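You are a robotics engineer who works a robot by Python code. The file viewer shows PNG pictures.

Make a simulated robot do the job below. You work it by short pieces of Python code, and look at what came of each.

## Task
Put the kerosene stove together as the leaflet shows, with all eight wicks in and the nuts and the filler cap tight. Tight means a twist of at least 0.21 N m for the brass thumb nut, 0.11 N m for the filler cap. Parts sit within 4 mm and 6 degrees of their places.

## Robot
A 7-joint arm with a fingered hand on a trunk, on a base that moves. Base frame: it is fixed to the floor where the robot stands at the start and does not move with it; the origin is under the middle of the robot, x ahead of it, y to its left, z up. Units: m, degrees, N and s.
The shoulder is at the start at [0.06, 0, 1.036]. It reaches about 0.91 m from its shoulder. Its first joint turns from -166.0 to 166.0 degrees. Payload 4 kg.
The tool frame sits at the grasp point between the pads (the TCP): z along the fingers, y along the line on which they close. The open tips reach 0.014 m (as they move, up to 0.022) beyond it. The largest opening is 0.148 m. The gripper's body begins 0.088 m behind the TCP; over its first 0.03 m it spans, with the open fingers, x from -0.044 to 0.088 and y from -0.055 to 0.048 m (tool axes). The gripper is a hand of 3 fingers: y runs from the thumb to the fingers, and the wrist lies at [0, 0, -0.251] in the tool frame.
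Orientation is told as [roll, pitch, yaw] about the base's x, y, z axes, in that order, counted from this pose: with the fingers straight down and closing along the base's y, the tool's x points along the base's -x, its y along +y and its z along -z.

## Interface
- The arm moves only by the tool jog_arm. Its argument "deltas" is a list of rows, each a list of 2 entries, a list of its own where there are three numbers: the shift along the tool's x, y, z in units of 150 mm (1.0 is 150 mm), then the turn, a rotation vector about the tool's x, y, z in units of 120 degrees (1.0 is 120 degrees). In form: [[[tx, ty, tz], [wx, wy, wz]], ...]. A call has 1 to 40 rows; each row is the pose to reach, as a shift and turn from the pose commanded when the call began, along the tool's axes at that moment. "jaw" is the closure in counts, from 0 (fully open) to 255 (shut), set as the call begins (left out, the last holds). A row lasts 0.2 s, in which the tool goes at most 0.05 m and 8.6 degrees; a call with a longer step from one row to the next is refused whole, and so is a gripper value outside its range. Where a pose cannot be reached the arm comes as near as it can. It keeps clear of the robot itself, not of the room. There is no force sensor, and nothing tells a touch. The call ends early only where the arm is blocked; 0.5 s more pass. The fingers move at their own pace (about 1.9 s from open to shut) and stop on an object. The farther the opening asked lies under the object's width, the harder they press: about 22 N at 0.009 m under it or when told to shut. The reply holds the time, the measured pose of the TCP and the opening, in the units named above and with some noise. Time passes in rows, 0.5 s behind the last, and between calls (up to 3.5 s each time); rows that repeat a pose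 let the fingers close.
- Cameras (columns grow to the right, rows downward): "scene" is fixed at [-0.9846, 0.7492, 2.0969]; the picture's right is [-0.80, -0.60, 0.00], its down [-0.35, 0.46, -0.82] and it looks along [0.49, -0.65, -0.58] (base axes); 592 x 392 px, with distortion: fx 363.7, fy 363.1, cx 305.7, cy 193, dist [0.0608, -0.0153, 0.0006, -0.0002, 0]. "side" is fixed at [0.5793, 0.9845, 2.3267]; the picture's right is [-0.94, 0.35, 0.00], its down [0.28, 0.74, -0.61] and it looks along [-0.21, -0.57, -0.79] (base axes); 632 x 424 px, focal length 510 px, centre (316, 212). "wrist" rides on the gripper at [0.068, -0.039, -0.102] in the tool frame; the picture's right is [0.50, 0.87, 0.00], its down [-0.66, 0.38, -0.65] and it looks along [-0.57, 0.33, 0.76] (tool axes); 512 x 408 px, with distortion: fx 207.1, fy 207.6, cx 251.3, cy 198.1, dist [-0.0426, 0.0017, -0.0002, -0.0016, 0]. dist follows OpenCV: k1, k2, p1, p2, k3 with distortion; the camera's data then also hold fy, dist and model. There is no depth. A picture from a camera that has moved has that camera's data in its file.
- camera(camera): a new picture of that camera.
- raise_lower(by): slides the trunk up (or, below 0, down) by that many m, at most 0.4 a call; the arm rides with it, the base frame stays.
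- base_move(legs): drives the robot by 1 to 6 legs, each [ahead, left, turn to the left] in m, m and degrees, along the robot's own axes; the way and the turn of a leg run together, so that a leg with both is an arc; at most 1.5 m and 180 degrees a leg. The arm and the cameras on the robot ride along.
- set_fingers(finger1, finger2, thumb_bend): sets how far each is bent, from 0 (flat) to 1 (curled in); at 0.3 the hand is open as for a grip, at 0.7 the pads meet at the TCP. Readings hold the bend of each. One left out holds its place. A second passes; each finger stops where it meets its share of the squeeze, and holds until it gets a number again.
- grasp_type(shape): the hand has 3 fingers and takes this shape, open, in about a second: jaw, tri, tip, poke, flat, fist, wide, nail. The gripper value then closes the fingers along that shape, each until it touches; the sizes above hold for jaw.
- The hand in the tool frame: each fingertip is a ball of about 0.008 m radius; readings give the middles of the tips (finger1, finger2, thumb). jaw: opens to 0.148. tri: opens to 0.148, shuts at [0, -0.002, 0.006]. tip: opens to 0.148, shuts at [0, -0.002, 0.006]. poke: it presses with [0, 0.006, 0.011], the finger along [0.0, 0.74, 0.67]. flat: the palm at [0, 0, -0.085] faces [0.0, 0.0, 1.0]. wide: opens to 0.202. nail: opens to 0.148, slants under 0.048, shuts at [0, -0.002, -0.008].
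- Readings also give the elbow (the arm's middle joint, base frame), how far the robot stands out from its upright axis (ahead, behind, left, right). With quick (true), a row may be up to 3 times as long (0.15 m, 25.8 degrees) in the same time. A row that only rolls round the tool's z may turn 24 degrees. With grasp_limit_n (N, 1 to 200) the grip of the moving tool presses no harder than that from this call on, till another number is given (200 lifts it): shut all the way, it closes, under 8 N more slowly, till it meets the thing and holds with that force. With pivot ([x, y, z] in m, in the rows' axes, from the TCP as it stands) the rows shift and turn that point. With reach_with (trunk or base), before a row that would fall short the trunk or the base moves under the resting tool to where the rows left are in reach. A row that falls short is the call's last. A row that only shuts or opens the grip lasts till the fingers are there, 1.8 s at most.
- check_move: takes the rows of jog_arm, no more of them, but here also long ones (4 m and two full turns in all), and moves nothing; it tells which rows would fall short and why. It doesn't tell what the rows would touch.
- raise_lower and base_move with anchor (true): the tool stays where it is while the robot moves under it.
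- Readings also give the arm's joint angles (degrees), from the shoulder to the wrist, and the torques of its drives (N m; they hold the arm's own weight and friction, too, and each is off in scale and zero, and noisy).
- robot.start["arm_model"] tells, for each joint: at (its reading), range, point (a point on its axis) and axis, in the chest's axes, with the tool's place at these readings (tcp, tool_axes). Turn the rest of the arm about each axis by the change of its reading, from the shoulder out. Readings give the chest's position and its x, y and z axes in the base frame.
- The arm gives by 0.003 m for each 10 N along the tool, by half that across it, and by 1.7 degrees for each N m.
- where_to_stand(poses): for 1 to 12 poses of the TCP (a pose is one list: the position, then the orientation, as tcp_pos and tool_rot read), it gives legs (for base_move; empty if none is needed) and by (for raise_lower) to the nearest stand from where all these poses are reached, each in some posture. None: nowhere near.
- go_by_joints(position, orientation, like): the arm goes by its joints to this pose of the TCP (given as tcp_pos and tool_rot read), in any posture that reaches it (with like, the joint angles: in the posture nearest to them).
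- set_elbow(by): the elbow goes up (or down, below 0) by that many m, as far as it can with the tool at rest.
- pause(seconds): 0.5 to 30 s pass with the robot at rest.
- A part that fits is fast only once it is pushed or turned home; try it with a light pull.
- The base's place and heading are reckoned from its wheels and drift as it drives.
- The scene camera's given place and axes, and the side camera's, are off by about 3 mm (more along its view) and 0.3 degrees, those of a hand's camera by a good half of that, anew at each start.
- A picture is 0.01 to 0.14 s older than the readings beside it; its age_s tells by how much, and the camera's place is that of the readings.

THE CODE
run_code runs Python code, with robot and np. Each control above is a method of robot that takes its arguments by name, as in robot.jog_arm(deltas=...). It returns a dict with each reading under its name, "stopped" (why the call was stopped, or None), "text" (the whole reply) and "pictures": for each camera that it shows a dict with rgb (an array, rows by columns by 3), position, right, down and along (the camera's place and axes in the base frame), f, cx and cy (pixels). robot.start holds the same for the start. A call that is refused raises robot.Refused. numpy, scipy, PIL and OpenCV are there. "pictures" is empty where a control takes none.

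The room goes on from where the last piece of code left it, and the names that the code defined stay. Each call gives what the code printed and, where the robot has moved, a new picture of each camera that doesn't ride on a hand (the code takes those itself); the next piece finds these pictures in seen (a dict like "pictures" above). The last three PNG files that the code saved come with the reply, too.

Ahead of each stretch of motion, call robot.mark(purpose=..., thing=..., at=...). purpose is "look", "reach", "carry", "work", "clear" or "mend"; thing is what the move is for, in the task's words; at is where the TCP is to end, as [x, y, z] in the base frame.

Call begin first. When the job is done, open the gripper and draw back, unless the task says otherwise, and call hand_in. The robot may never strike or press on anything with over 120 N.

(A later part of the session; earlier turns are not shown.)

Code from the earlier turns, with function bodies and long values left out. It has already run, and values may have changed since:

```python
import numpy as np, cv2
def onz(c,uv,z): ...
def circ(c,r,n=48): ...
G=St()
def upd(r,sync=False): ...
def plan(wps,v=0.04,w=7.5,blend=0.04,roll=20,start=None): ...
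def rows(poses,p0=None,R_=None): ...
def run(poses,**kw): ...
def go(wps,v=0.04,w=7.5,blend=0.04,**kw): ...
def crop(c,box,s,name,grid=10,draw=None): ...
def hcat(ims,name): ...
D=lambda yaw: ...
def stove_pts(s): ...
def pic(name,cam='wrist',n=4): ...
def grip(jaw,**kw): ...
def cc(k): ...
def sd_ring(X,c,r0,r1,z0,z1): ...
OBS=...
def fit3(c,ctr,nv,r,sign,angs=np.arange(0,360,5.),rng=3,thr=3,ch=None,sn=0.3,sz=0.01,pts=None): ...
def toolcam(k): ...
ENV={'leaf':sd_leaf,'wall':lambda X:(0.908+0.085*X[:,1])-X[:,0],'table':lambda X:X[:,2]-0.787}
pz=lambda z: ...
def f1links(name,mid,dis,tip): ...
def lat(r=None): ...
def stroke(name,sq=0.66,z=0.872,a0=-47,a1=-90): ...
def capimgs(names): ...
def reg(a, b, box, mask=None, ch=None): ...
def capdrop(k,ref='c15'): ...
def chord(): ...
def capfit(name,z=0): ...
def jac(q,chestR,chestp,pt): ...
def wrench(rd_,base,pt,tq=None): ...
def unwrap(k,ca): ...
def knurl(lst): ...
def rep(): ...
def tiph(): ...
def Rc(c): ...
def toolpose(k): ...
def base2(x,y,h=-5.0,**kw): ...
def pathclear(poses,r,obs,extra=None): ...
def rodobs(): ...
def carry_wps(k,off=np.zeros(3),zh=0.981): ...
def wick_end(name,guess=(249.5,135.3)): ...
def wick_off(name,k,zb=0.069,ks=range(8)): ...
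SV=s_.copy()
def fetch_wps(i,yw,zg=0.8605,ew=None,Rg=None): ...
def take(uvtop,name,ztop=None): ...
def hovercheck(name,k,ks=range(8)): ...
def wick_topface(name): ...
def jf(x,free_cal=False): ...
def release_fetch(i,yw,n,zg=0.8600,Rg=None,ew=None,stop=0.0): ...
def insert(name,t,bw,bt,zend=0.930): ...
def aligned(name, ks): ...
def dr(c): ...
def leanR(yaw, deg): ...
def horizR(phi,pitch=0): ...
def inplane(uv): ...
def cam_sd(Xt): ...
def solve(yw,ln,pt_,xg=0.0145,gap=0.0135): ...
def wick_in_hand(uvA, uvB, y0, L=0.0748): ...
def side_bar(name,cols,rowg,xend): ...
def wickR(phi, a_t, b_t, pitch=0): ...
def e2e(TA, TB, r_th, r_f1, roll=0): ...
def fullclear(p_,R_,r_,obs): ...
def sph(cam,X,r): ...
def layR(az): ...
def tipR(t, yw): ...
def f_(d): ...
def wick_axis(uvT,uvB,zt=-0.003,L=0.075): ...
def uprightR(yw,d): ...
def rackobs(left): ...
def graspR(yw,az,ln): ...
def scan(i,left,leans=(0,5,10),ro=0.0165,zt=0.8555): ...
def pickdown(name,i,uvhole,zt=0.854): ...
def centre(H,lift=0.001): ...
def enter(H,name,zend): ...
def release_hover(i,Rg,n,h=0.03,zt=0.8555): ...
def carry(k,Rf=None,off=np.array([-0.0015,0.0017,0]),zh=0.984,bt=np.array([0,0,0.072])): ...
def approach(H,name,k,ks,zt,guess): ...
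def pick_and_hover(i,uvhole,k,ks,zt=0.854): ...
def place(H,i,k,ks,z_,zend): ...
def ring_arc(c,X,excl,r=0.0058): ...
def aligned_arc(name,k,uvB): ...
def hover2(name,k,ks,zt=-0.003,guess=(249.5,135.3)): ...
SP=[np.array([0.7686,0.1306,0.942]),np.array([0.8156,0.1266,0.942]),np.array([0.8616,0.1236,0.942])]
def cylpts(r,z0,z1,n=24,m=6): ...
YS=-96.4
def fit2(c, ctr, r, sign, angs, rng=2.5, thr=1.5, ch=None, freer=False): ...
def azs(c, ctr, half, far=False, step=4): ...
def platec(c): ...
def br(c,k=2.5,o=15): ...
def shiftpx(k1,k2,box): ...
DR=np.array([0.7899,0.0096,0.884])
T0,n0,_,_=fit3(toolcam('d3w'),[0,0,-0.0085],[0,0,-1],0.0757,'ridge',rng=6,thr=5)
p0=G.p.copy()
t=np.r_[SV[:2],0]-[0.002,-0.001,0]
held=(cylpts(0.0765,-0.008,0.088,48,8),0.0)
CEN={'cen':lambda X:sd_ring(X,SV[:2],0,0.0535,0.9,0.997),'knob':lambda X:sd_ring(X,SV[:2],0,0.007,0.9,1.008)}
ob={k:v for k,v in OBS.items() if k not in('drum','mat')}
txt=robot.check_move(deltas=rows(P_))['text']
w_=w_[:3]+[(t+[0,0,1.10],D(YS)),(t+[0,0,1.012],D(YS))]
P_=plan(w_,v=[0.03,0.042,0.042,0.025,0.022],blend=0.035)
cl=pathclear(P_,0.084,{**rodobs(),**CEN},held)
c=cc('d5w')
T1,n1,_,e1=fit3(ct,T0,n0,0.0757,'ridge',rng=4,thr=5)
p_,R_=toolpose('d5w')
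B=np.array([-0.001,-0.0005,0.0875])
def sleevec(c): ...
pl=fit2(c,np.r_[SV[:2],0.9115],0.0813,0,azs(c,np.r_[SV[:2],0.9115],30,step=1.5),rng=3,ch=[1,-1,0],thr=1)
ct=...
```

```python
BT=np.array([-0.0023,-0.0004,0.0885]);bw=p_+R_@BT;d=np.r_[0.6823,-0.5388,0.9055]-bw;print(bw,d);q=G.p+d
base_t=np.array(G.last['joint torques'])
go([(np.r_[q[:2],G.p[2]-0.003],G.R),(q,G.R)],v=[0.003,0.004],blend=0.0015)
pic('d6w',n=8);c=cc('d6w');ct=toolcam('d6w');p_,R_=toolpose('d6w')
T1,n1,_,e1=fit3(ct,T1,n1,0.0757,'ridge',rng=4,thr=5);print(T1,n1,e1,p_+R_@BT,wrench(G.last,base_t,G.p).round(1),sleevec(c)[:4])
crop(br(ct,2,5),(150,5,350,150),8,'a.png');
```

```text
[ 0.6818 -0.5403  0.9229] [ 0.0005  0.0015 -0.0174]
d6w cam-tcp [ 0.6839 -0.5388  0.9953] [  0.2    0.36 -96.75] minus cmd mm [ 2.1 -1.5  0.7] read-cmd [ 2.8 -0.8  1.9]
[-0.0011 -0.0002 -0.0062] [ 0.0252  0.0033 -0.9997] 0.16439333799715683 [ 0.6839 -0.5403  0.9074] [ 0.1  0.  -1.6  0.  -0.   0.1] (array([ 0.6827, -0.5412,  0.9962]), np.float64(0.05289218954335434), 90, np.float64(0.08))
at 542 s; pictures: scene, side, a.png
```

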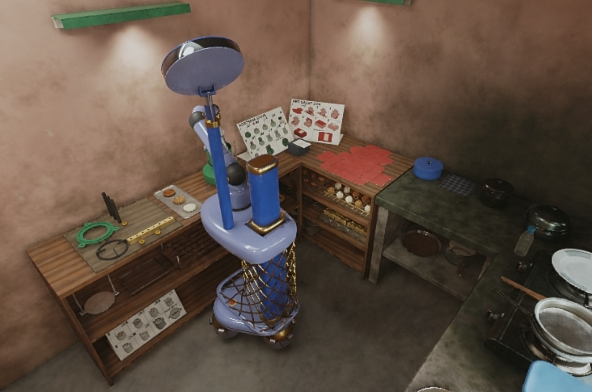

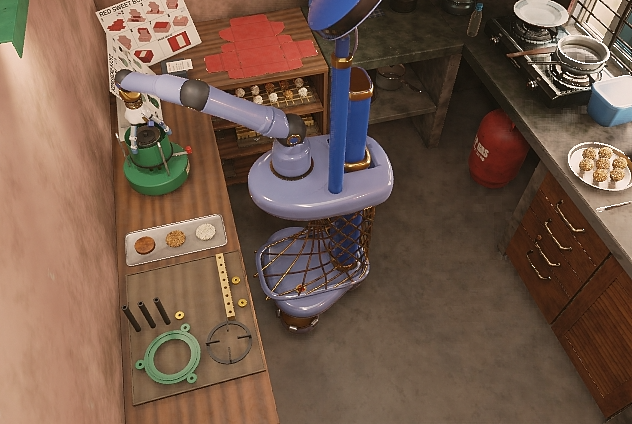

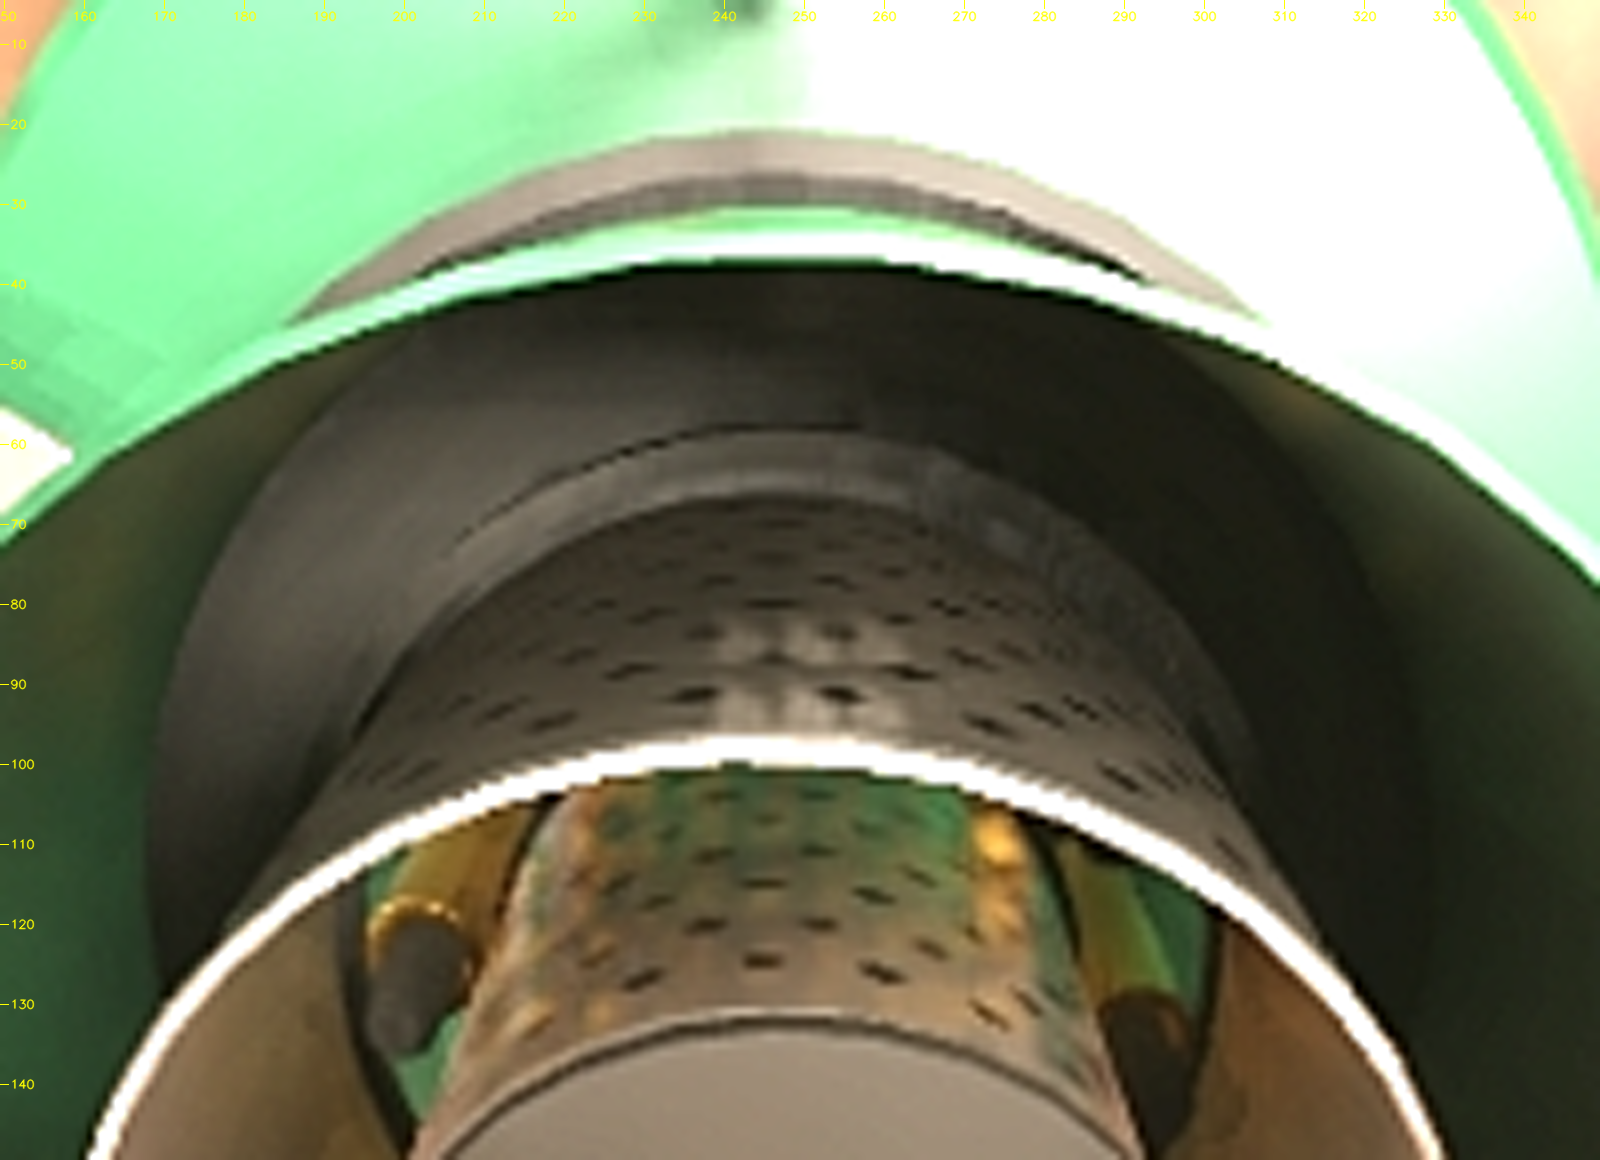

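```python
go([(G.p+[-0.0004,0,-0.0012],G.R)],v=0.003)
robot.mark(purpose='clear',thing='drum',at=[0.68,-0.525,1.08])
grip(36)
P_=plan([(np.r_[G.p[:2],1.045],G.R),(np.array([0.68,-0.525,1.08]),D(-95))],v=[0.02,0.035],blend=0.015);print(pathclear(P_,0.095,rodobs()))
run(P_);pic('d7w',n=6);c=cc('d7w')
sv=sleevec(c);print(sv[:4])
dr=fit3(c,np.r_[SV[:2],1.001],[0,0,1],0.0757,'ridge',rng=4,thr=5);print(dr)
crop(c,(120,20,380,240),6,'a.png',draw=[(circ(np.r_[sv[0][:2]+[0.0004,0.0009],1.001],0.0757),(255,0,0))]+[(o_[None],(0,255,255)) for k,o_ in stove_pts(SV).items() if k.startswith('rod')]);
```

```text
w 0.175 [0.19, 0.19, 0.14] [[0.0822, 0.0464, -0.0014], [-0.0814, 0.0478, -0.0023], [-0.0001, -0.096, -0.0016]]
(67.3, 'rodL', 'cam', array([ 0.681, -0.537,  0.998]))
d7w cam-tcp [ 0.6817 -0.5258  1.0814] [  0.16   0.36 -95.37] minus cmd mm [ 1.7 -0.8  1.4] read-cmd [ 1.9 -0.1 -0.4]
(array([ 0.683 , -0.5408,  0.9962]), np.float64(0.052855211028815734), 90, np.float64(0.08))
(array([ 0.6836, -0.5389,  1.0018]), array([0.01  , 0.0205, 0.9997]), 72, np.float64(0.14844149123463546))
at 545 s; pictures: scene, side, a.png
```

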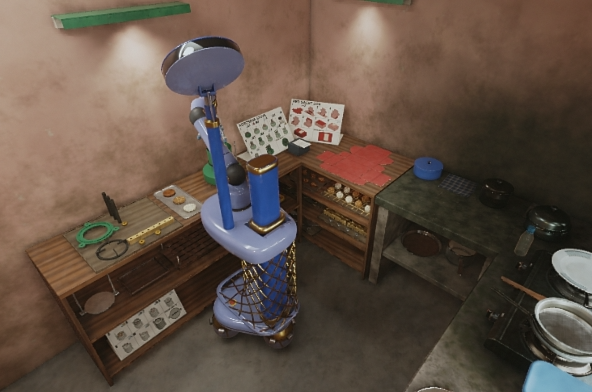

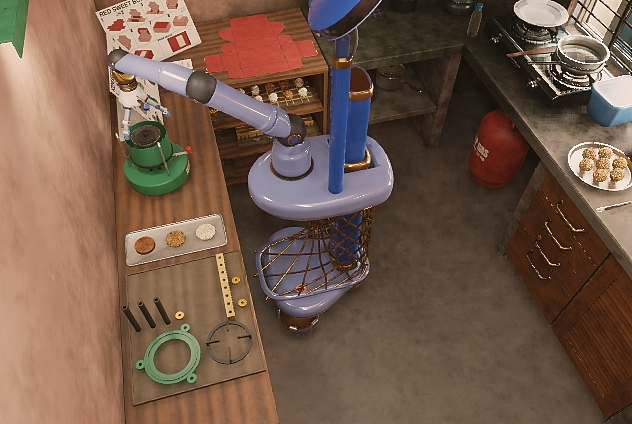

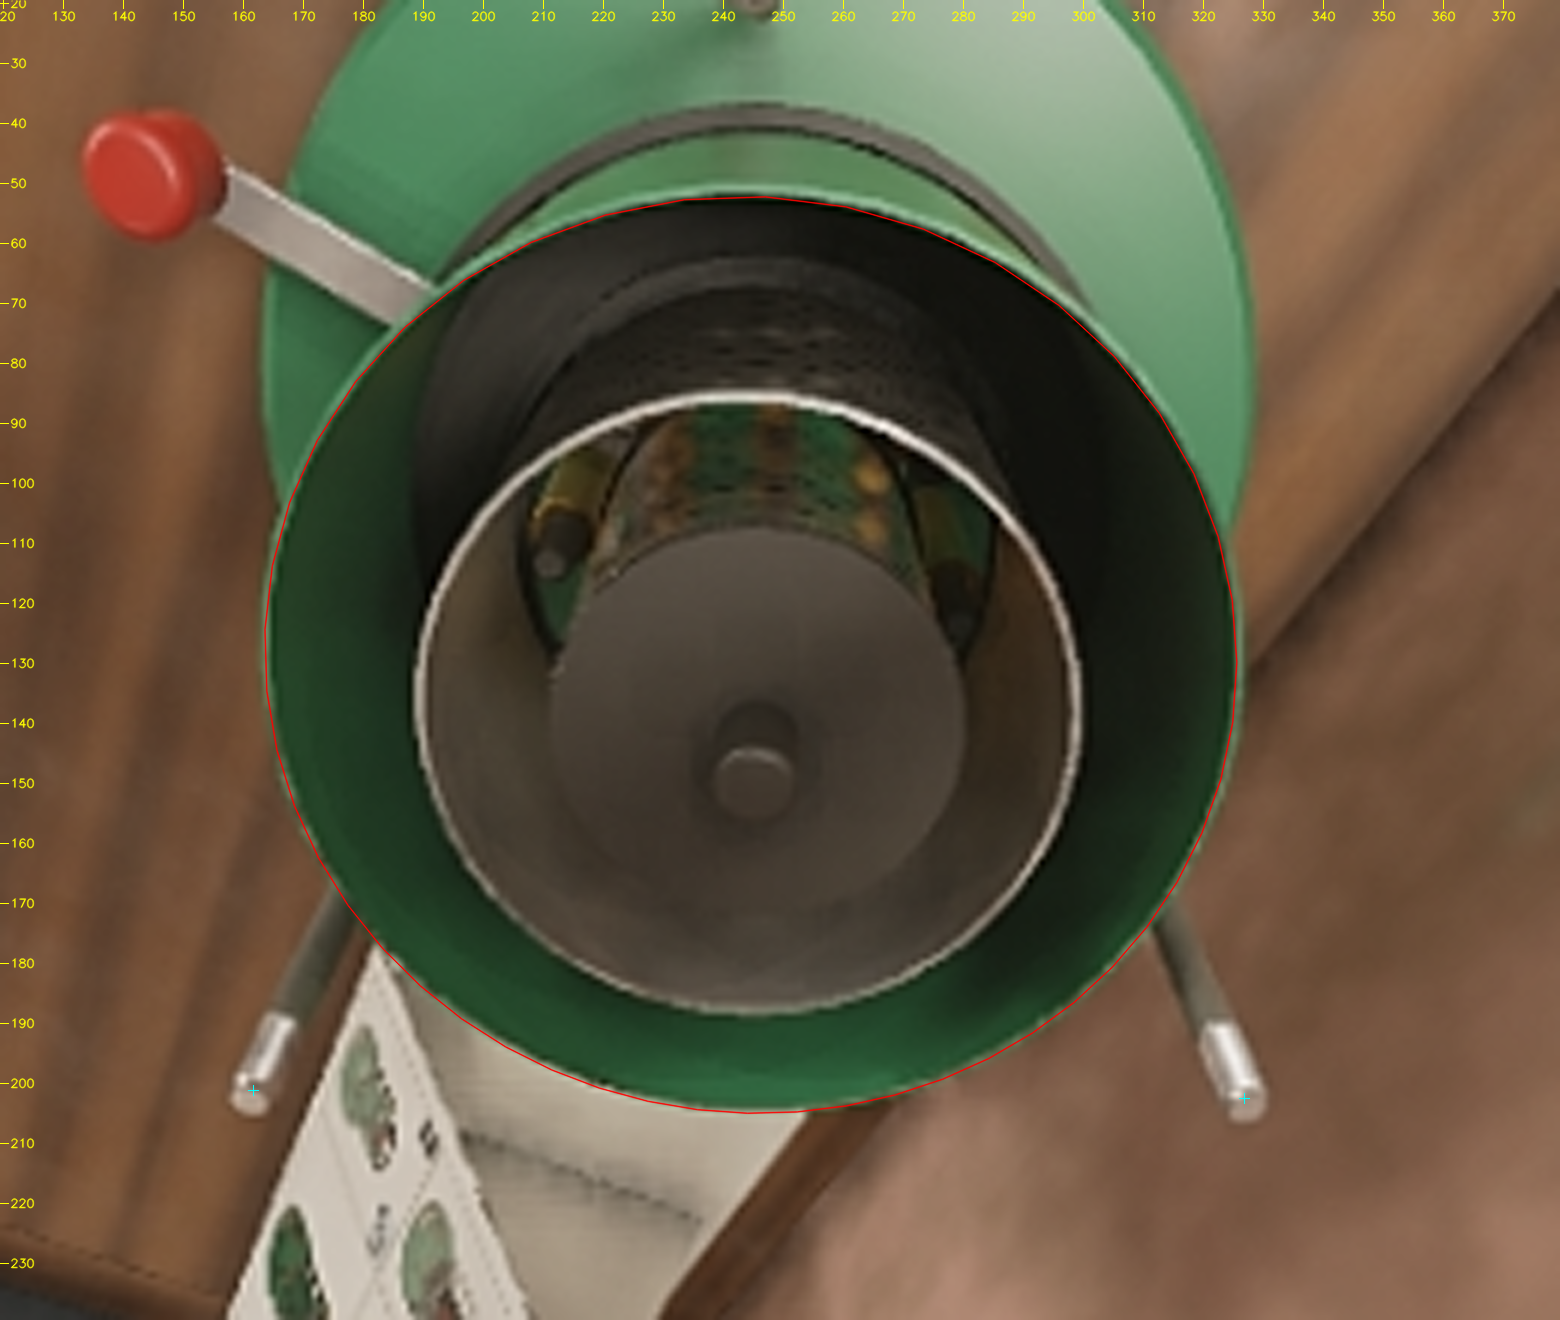

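```python
d0=fit3(cc('d1w'),DR,[0,0,1],0.0757,'ridge',rng=4,thr=5);print(d0,D(-121).T@d0[1],D(-95).T@dr[1])
c=cc('d1w');print([onz(c,u,0.785).round(4) for u in[(386,10),(352,110),(318,212),(290,300)]])
s=pic('sideZ','side',n=10)
a=crop(s,(112,290,180,340),14,None,grid=5,draw=[(q[None],(255,0,0)) for q in SP]+[((q*[1,1,0]+[0,0,0.789])[None],(255,0,0)) for q in SP])
b=crop(br(cc('y1')),(130,200,230,340),5,None,draw=[(circ(q*[1,1,0]+[0,0,0.789],0.0075),(255,0,0)) for q in SP])
c_=crop(br(cc('x1')),(300,150,400,300),5,None,draw=[(circ(q*[1,1,0]+[0,0,0.789],0.0075),(255,0,0)) for q in SP])
hcat([a,b,c_],'a.png')
```

```text
(array([0.7901, 0.0094, 0.8839]), array([0.0066, 0.0099, 0.9999]), 72, np.float64(0.12004491087767855)) [ 0.0119  0.0005 -0.9999] [ 0.0213  0.0082 -0.9997]
[array([0.9116, 0.1   , 0.785 ]), array([0.9043, 0.0137, 0.785 ]), array([ 0.8953, -0.1437,  0.785 ]), array([ 0.8844, -0.4652,  0.785 ])]
at 545 s; pictures: a.png
```

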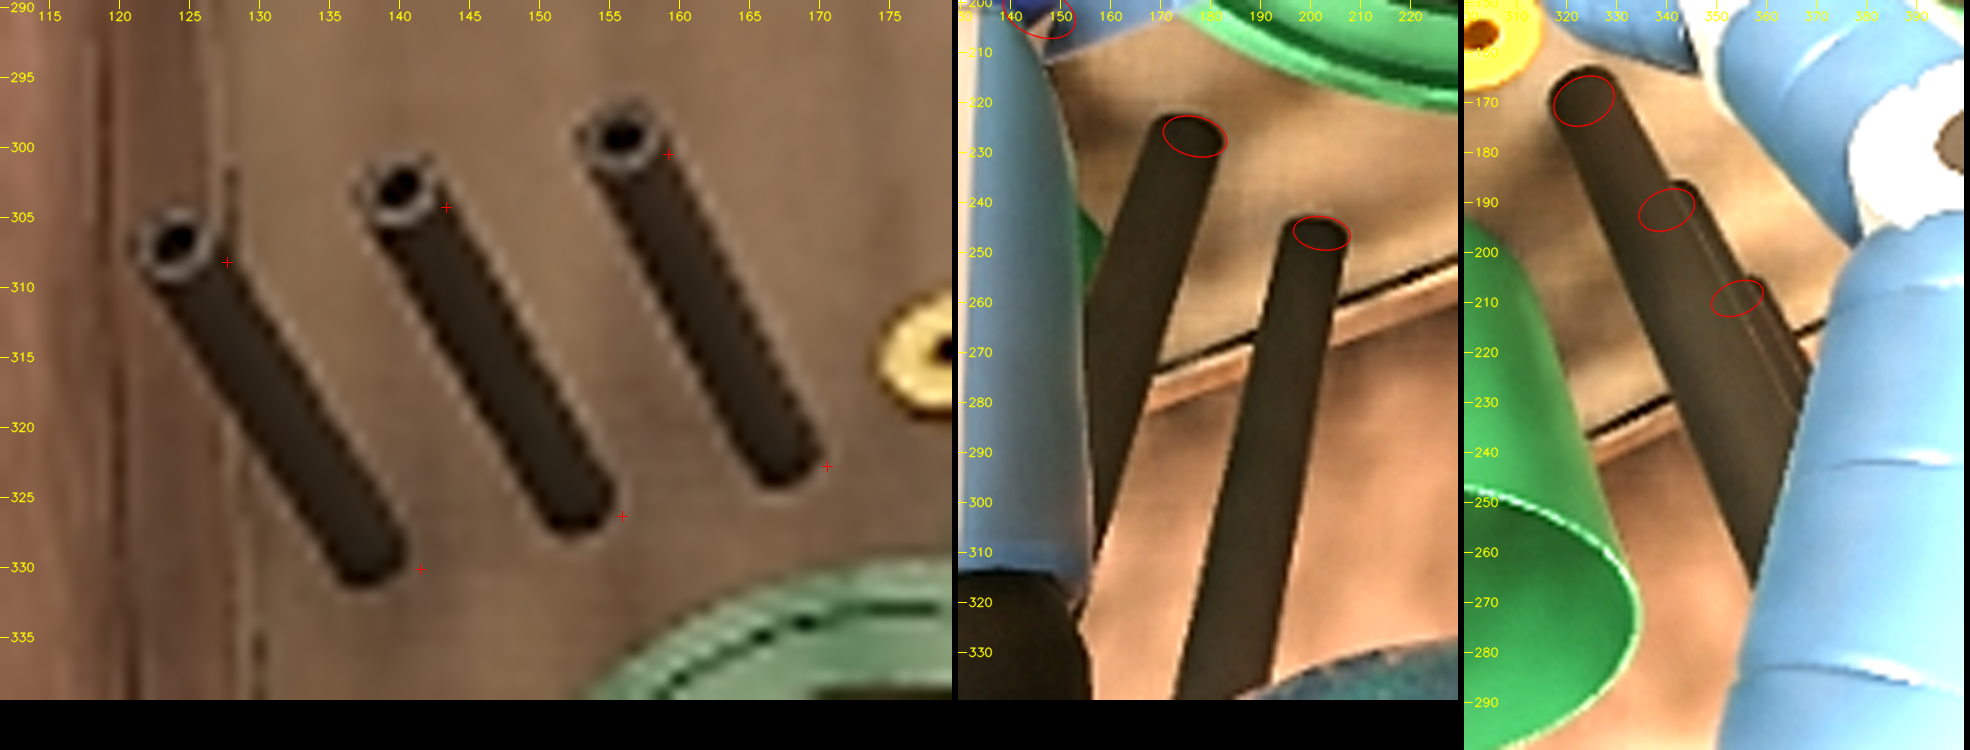

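```python
del OBS['drum']
SP=[np.array([0.7675,0.1305,0.945]),np.array([0.8145,0.1268,0.945]),np.array([0.8612,0.1231,0.945])]
ENV['wall']=lambda X:(0.9035+0.08*X[:,1]-X[:,0])
robot.mark(purpose='reach',thing='spacer tube 1',at=[SP[0][0],SP[0][1],0.944])
r=robot.grasp_type(shape='jaw');upd(r)
r=base2(0.161,-0.16,-5.0)
Rg=D(-100);tg=np.r_[SP[0][:2],0.975]-[0.004,0.001,0.002]
w_=[(np.array([0.72,-0.15,1.085]),D(-97)),(tg+[-0.005,-0.02,0.075],Rg),(tg,Rg)]
P_=plan(w_,v=[0.048,0.048,0.025],blend=0.04)
ob={**rodobs(),**OBS,'wall':ENV['wall']}
cl=pathclear(P_,0.082,rodobs());cl2=pathclear(P_,0.023,ob);print(len(P_),cl,cl2);txt=robot.check_move(deltas=rows(plan(w_+[(tg-[0,0,0.035],Rg)],v=0.048,blend=0.04)))['text'];print(txt)
assert min(cl[0],cl2[0])>8 and txt.startswith('every')
run(P_,jaw=208)
pic('q1',n=8);c=cc('q1')
crop(br(c,1.8,10),(190,90,350,230),8,'a.png',grid=5,draw=[(circ(q,0.0075),(255,0,0)) for q in SP]+[(circ(q*[1,1,0]+[0,0,0.789],0.0075),(255,0,0)) for q in SP]);
```

```text
base [0.1628, -0.1662, -5.0] read-cmd [ 1.2  2.2 -0.4] [0.1, 0.3, -95.5] None
16 (47.8, 'rodL', 'th-d', array([ 0.694, -0.443,  1.08 ])) (17.3, 'sp0', 'f1-d', array([0.764, 0.13 , 0.973]))
every row is in reach
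fingertips at the last pose, as now bent (base frame): [[0.823, 0.194, 0.937], [0.797, 0.055, 0.935], [0.689, 0.147, 0.936]]
q1 cam-tcp [0.7691 0.1311 0.9771] [   0.27    0.27 -100.54] minus cmd mm [5.6 1.6 4.1] read-cmd [6.5 1.5 3.7]
at 551 s; pictures: scene, side, a.png
```

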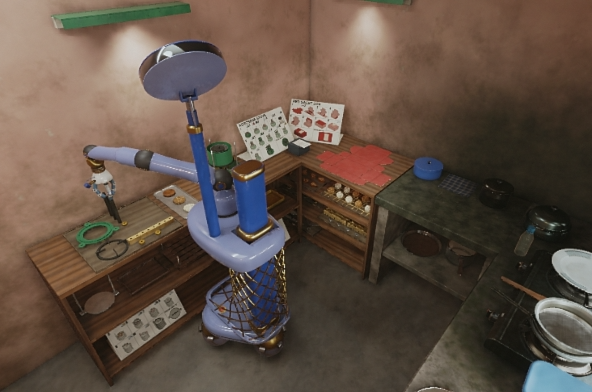

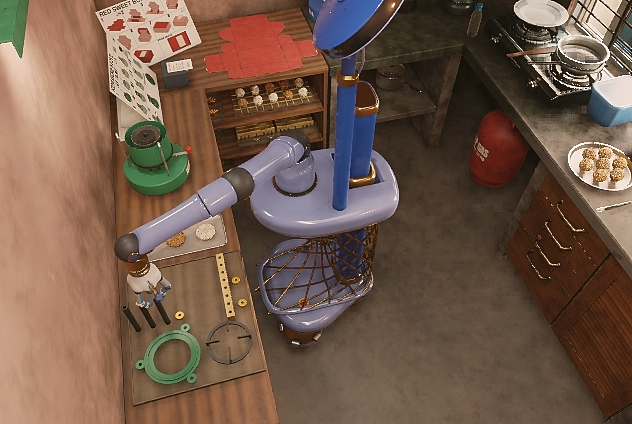

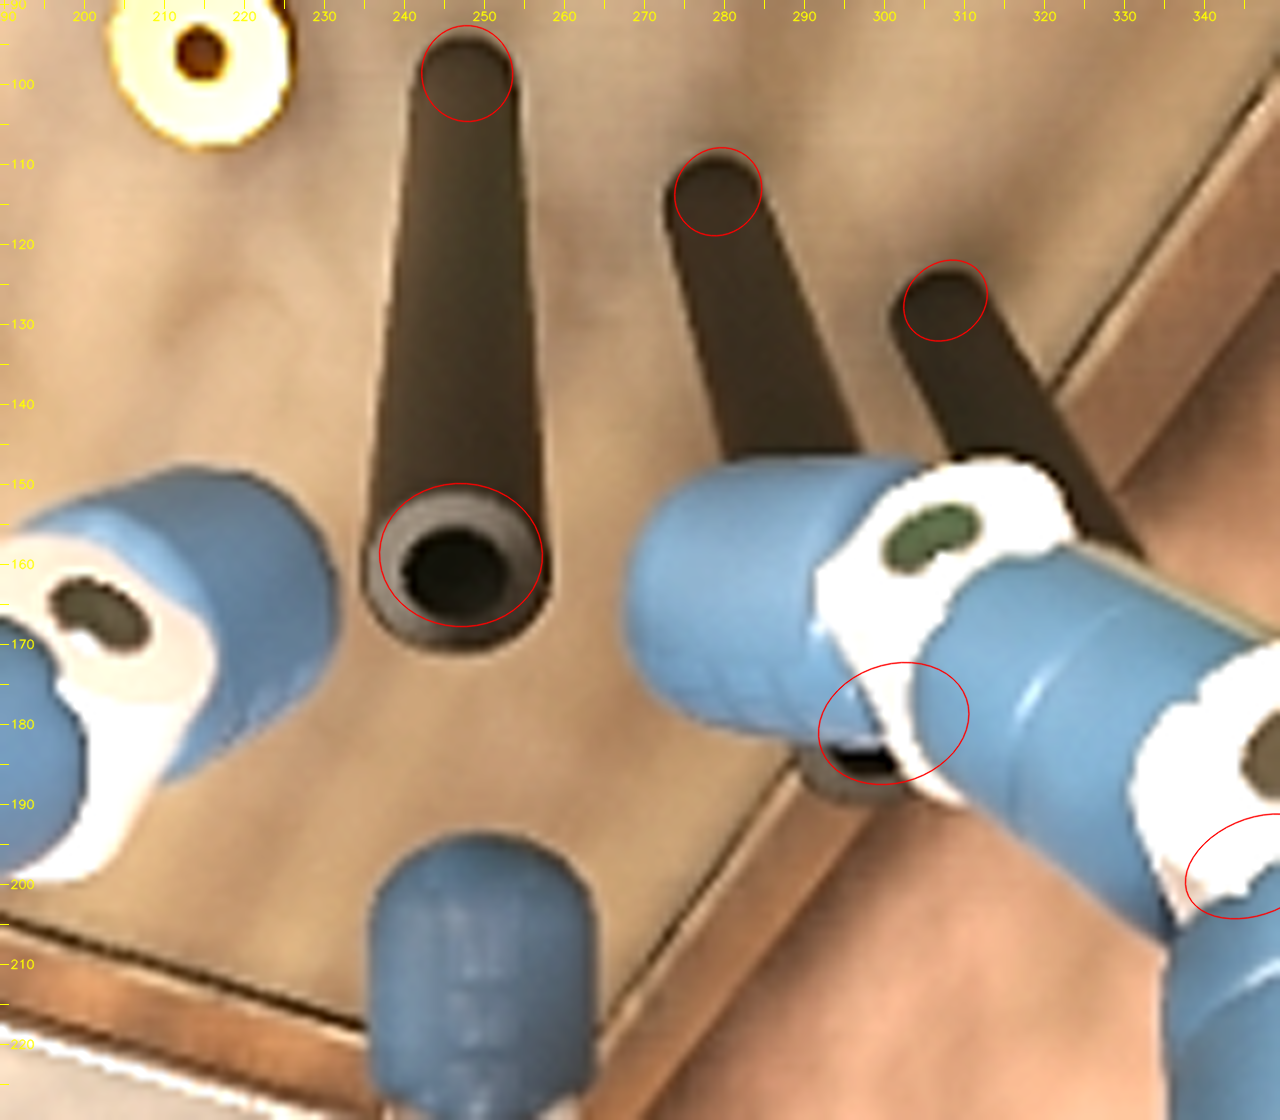

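```python
def spfoot(c,guess,r=0.0087):
    B=np.r_[guess[:2],0.789];return fit2(c,B,r,1,azs(c,B,62,step=5),rng=3,thr=2)
ft=[spfoot(c,q+[0,-0.003,0])for q in SP];print([f[:4] for f in ft])
for z in(0.940,0.943,0.946,0.949):
    t_=onz(c,(246.4,161.0),z);print(z,t_,fit2(c,t_,0.0049,1,np.arange(0,360,10),rng=2,freer=True)[:4],fit2(c,t_,0.0087,1,azs(c,t_,110,True,step=10),rng=2,freer=True)[:4])
p_,R_=toolpose('q1');print(p_)
```

```text
[(array([0.7681, 0.1279, 0.789 ]), np.float64(0.008700005913457152), 24, np.float64(0.13)), (array([0.8146, 0.1242, 0.789 ]), np.float64(0.008700002940507377), 25, np.float64(0.01)), (array([0.8612, 0.1199, 0.789 ]), np.float64(0.008700003729830543), 25, np.float64(0.13))]
0.94 [0.7684 0.126  0.94  ] (array([0.7684, 0.1258, 0.94  ]), np.float64(0.0051493118085444295), 36, np.float64(0.01)) (array([0.7685, 0.1258, 0.94  ]), np.float64(0.009371721775285597), 22, np.float64(0.07))
0.943 [0.7678 0.1277 0.943 ] (array([0.7679, 0.1275, 0.943 ]), np.float64(0.0050376939330117896), 36, np.float64(0.06)) (array([0.7679, 0.1275, 0.943 ]), np.float64(0.009172750010037208), 22, np.float64(0.07))
0.946 [0.7673 0.1294 0.946 ] (array([0.7674, 0.1292, 0.946 ]), np.float64(0.004926452789720423), 36, np.float64(0.01)) (array([0.7674, 0.1292, 0.946 ]), np.float64(0.008968422836962451), 22, np.float64(0.07))
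0.949 [0.7668 0.1311 0.949 ] (array([0.7668, 0.1309, 0.949 ]), np.float64(0.004819593532297714), 36, np.float64(0.01)) (array([0.7668, 0.1309, 0.949 ]), np.float64(0.0087713723635266), 22, np.float64(0.07))
[0.7696 0.131  0.9769]
at 551 s; pictures: none, as the robot has not moved
```

```python
SP=[np.r_[f[0][:2]+[0,-0.0003],0.943] for f in ft]
d=np.r_[SP[0][:2],0.941]-p_;print(d);q=G.p+d
go([(q+[0,0,0.024],G.R),(q,G.R)],v=[0.008,0.009],blend=0.006)
def sptop(k,z=-0.002,g=None):
    ct=toolcam(k);t_=np.array([0,0,z]) if g is None else onz(ct,g,z);return fit2(ct,t_,0.005,1,np.arange(0,360,10),rng=4,freer=True)
def spbot(k,z=0.152,g=(0,0),sign=1,ch=None):
    ct=toolcam(k);B=np.array([g[0],g[1],z]);return fit2(ct,B,0.009,sign,azs(ct,B,70,step=5),rng=3,thr=2,ch=ch)
pic('q2',n=6);print(sptop('q2')[:4],spbot('q2')[:4],toolpose('q2')[0])
crop(br(toolcam('q2'),1.8,10),(205,95,295,215),8,'a.png',grid=5,draw=[(circ([0,0,-0.002],0.009),(255,0,0)),(circ([0,0,0.152],0.009),(255,0,0))]);
```

```text
[-0.0014 -0.0034 -0.0359]
q2 cam-tcp [0.7678 0.1272 0.9404] [   0.29    0.29 -100.5 ] minus cmd mm [5.7 1.2 3.2] read-cmd [6.  2.5 3.2]
(array([ 0.0002, -0.0002, -0.002 ]), np.float64(0.0049096789493550804), 36, np.float64(0.09)) (array([-0.0005, -0.0008,  0.152 ]), np.float64(0.008999997723414069), 28, np.float64(0.1)) [0.7679 0.1279 0.9403]
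at 553 s; pictures: scene, side, a.png
```

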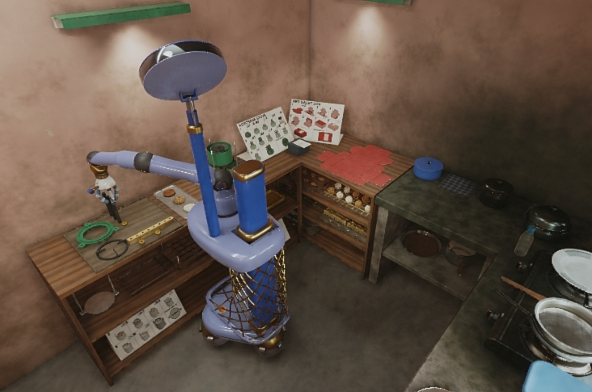

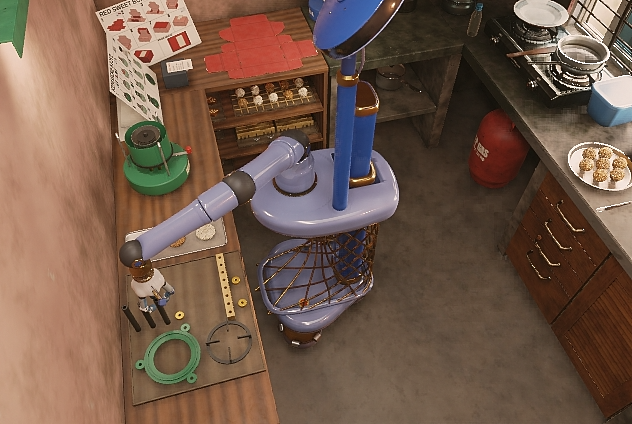

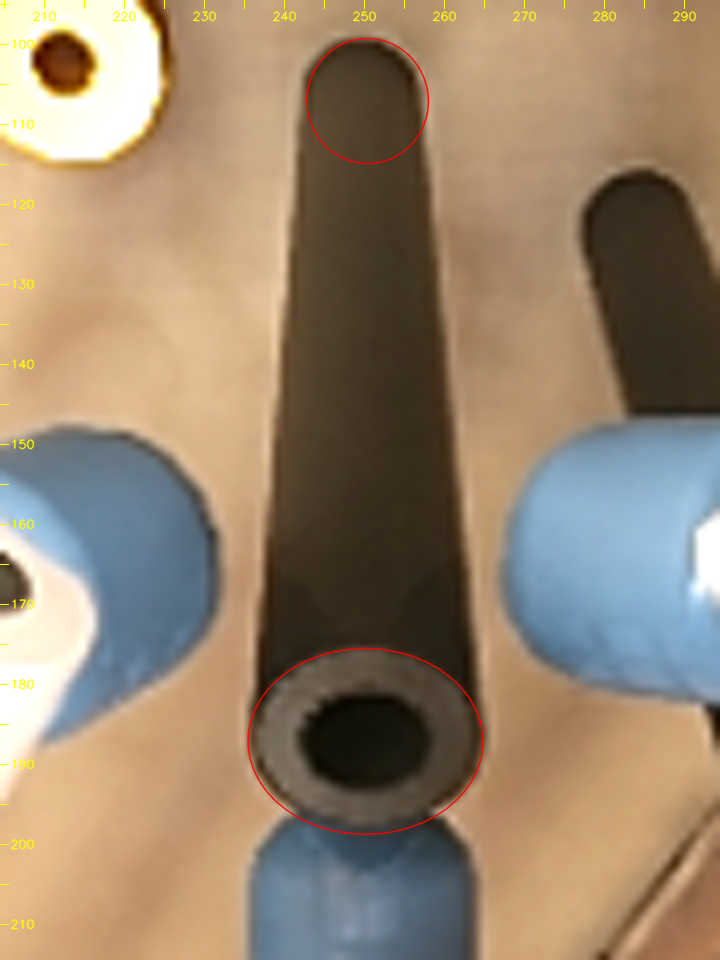

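```python
def raise2(by):
    z0=G.last['chest position'][2];r=robot.raise_lower(by=by);upd(r);dz=r['chest position'][2]-z0
    G.p=G.p+[0,0,by if abs(dz-by)<0.004 else dz];print('chest',r['chest position'],'read-cmd',((r['tcp_pos']-G.p)*1e3).round(1),r['stopped']);return r
YR=-156.4
grip(255,grasp_limit_n=12);pic('q3',n=4);print(sptop('q3')[:4],spbot('q3')[:4])
rod=stove_pts(SV)['rodR']
robot.mark(purpose='carry',thing='spacer tube 1',at=[rod[0],rod[1],1.004])
raise2(0.17)
pic('q4',n=4);print(sptop('q4')[:4],spbot('q4')[:4])
t=np.r_[rod[:2],0]-[0.002,-0.001,0]
w_=[(np.array([0.72,-0.05,1.19]),D(-110)),(np.array([0.665,-0.40,1.225]),D(-140)),(t+[0,0,1.222],D(YR)),(t+[0,0,1.211],D(YR))]
P_=plan(w_,v=[0.042,0.042,0.04,0.015],blend=0.04)
hs=(cylpts(0.009,-0.002,0.152,8,10),0.0)
ob={**rodobs(),'sp1':OBS['sp1'],'sp2':OBS['sp2'],'wall':ENV['wall'],'leaf':ENV['leaf']}
cl=pathclear(P_,0.017,ob,hs);txt=robot.check_move(deltas=rows(P_))['text'];print(len(P_),cl,txt)
```

```text
w 0.0141 [0.67, 0.67, 0.66] [[0.0137, 0.0068, 0.0049], [-0.0116, 0.0059, 0.0055], [0.0009, -0.0137, 0.0051]]
q3 cam-tcp [0.7677 0.1272 0.9402] [   0.29    0.29 -100.5 ] minus cmd mm [5.6 1.2 3.1] read-cmd [5.9 2.5 3. ]
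(array([-0.0005,  0.0009, -0.002 ]), np.float64(0.005069091318823897), 36, np.float64(0.07)) (array([-0.0016,  0.0004,  0.152 ]), np.float64(0.008999991214208908), 28, np.float64(0.11))
chest [0.1628, -0.164, 1.1523] read-cmd [6.6 3.2 4.3] None
q4 cam-tcp [0.7675 0.1274 0.965 ] [   0.29    0.33 -100.62] minus cmd mm [5.4 1.4 4.8] read-cmd [6.6 3.2 4.3]
(array([-0.0006,  0.0013, -0.002 ]), np.float64(0.005047722816218586), 36, np.float64(0.06)) (array([-0.0011,  0.0005,  0.152 ]), np.float64(0.008999993057343813), 28, np.float64(0.1))
23 (30.5, 'rodR', 'held', array([ 0.623, -0.617,  1.211])) would fall short: row 21, 22, 23 (row 21: joint 6 at its end (1 is at the shoulder); short by 0.004 m and 0.0 degrees; no clear posture reaches the last pose from here; it does with the base 0.1 m ahead and 0.0 to the left; it does with the tool turned by [-14.0, -6.0, 0.0] degrees about the base axes; with reach_with the robot looks for a place from which the rows are in reach)
fingertips at the last pose, as now bent (base frame): [[0.637, -0.617, 1.205], [0.615, -0.626, 1.205], [0.617, -0.603, 1.205]]
at 555 s; pictures: scene, side
```

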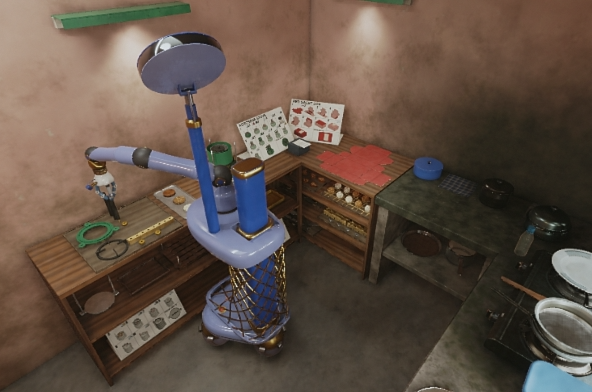

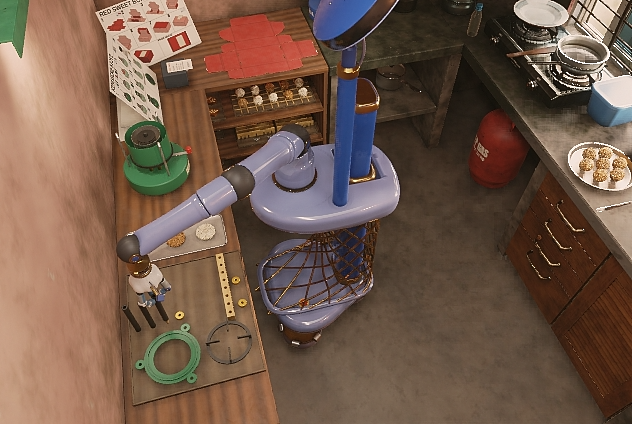

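```python
print([(j['range']) for j in robot.start['arm_model']['joints']] if 'joints' in robot.start['arm_model'] else robot.start['arm_model'])
bx,by=G.last['robot x, y, heading'][:2]
def test(rodk,xb,yb,z,yaw,lean=0,az=180):
    rod=stove_pts(SV)[rodk];sh=np.array([bx-xb,by-yb,0]);R_=graspR(yaw,az,lean)
    bot=np.r_[rod[:2],z-0.152];p=bot-R_@[0,0,0.152]+sh
    w_=[(np.array([0.70,-0.05,1.17]),D(-110)),(p+[-0.02,0.03,0],R_),(p,R_)]
    P_=plan(w_,v=0.045,blend=0.03);t_=robot.check_move(deltas=rows(P_))['text']
    return t_[:130].split('\n')[0]
for yb in(-0.22,-0.26,-0.30): print('R',yb,test('rodR',0.18+0.09*yb,yb,1.211,YR))
for yb in(-0.02,-0.06,-0.10): print('L',yb,test('rodL',0.18+0.09*yb,yb,1.211,YR))
for xo in(0.18,0.195):
  for z in(1.211,1.19):
    for ln in(0,3,6): print('B',xo,z,ln,test('rodB',xo+0.09*-0.5,-0.5,z,YR,ln,175))
```

```text
{'at': [5.21, -14.42, -40.11, 115.47, -9.52, 75.84, -132.08], 'range': [[-164.0, 164.0], [-84.0, 118.0], [-147.0, 147.0], [2.0, 147.0], [-164.0, 164.0], [-115.0, 115.0], [-172.0, 172.0]], 'point': [[0.06, 0.0, -0.1617], [0.06, 0.0, 0.0002], [0.035, 0.0023, 0.098], [0.0014, -0.0183, 0.3331], [0.0784, -0.0959, 0.3427], [0.2366, -0.2388, 0.2889], [0.2366, -0.2388, 0.2189]], 'axis': [[0.0, 0.0, -1.0], [0.0909, 0.9959, 0.0], [-0.2479, 0.0226, 0.9685], [0.6909, 0.7049, 0.1604], [0.7197, -0.6497, -0.2447], [0.6701, 0.7423, 0.0], [-0.0001, 0.0001, -1.0]], 'slides': [False, False, False, False, False, False, False], 'tcp': [0.2366, -0.2388, 0.0383], 'tool_axes': [[-1.0, 0.0, 0.0001], [0.0, 1.0, 0.0001], [-0.0001, 0.0001, -1.0]]}
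R -0.22 every row is in reach
R -0.26 every row is in reach
R -0.3 every row is in reach
L -0.02 every row is in reach
L -0.06 every row is in reach
L -0.1 every row is in reach
B 0.18 1.211 0 every row is in reach
B 0.18 1.211 3 every row is in reach
B 0.18 1.211 6 every row is in reach
B 0.18 1.19 0 every row is in reach
B 0.18 1.19 3 every row is in reach
B 0.18 1.19 6 every row is in reach
B 0.195 1.211 0 every row is in reach
B 0.195 1.211 3 every row is in reach
B 0.195 1.211 6 every row is in reach
B 0.195 1.19 0 every row is in reach
B 0.195 1.19 3 every row is in reach
B 0.195 1.19 6 every row is in reach
at 555 s; pictures: scene, side
```

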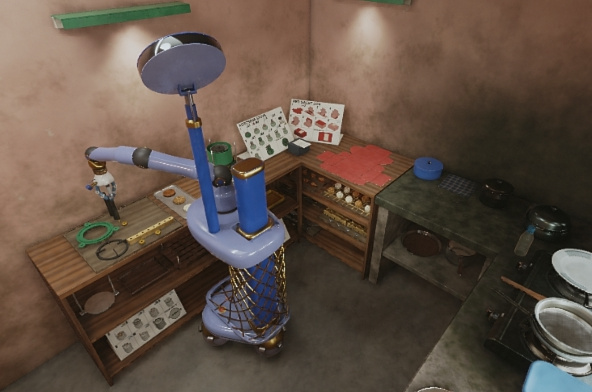

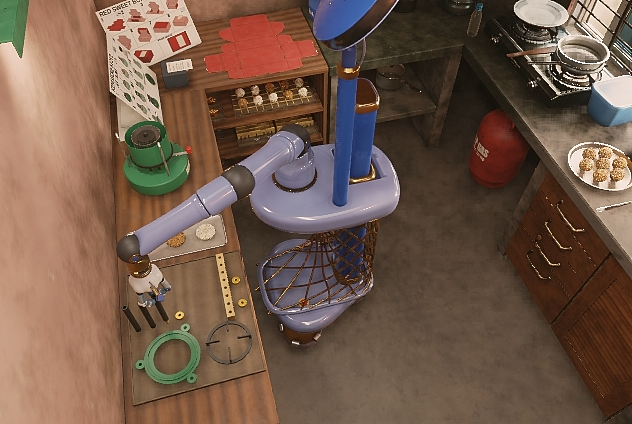

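```python
xb,yb=0.158,-0.235
t=np.r_[rod[:2],0]-[0.002,-0.001,0]+[bx-xb,by-yb,0]
p0=G.p.copy()
w_=[(p0+[-0.01,-0.02,0.07],G.R),(np.array([0.71,-0.12,1.18]),D(-115)),(np.array([0.66,-0.38,1.215]),D(-140)),(t+[0,0,1.212],D(YR))]
P_=plan(w_,v=[0.03,0.042,0.042,0.04],blend=0.05)
cl=pathclear(P_,0.017,ob,hs);txt=robot.check_move(deltas=rows(P_))['text'];print(len(P_),cl,txt)
assert cl[0]>15 and txt.startswith('every')
run(P_);r=base2(xb,yb,-5.0)
pic('q5',n=8);c=cc('q5');print(sptop('q5')[:4],spbot('q5')[:4]);p_,R_=toolpose('q5');print(p_)
crop(br(c,1.5,5),(130,0,370,210),6,'a.png',grid=10,draw=[(circ(rod,0.0033),(255,0,0)),(circ(rod*[1,1,0]+[0,0,0.852],0.003),(255,0,0)),(circ(np.r_[SV[:2],1.001],0.0757,96),(0,255,255)),(circ(np.r_[SV[:2],0.9962],0.0527,96),(0,255,255))]);
```

```text
21 (32.9, 'rodL', 'held', array([ 0.646, -0.453,  1.214])) every row is in reach
fingertips at the last pose, as now bent (base frame): [[0.642, -0.549, 1.206], [0.62, -0.557, 1.206], [0.622, -0.535, 1.206]]
base [0.158, -0.2287, -5.3] read-cmd [ 0.7 -1.1 -0.5] [-0.1, 0.5, -156.7] None
q5 cam-tcp [ 0.6223 -0.6163  1.2112] [  -0.24    0.46 -156.8 ] minus cmd mm [-0.2 -0.8 -0.8] read-cmd [ 0.7 -1.1 -0.5]
(array([-0.0002,  0.0016, -0.002 ]), np.float64(0.004803299215550739), 36, np.float64(0.07)) (array([0.0013, 0.    , 0.152 ]), np.float64(0.008999994855173582), 27, np.float64(0.17))
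[ 0.6227 -0.6165  1.2114]
at 561 s; pictures: scene, side, a.png
```

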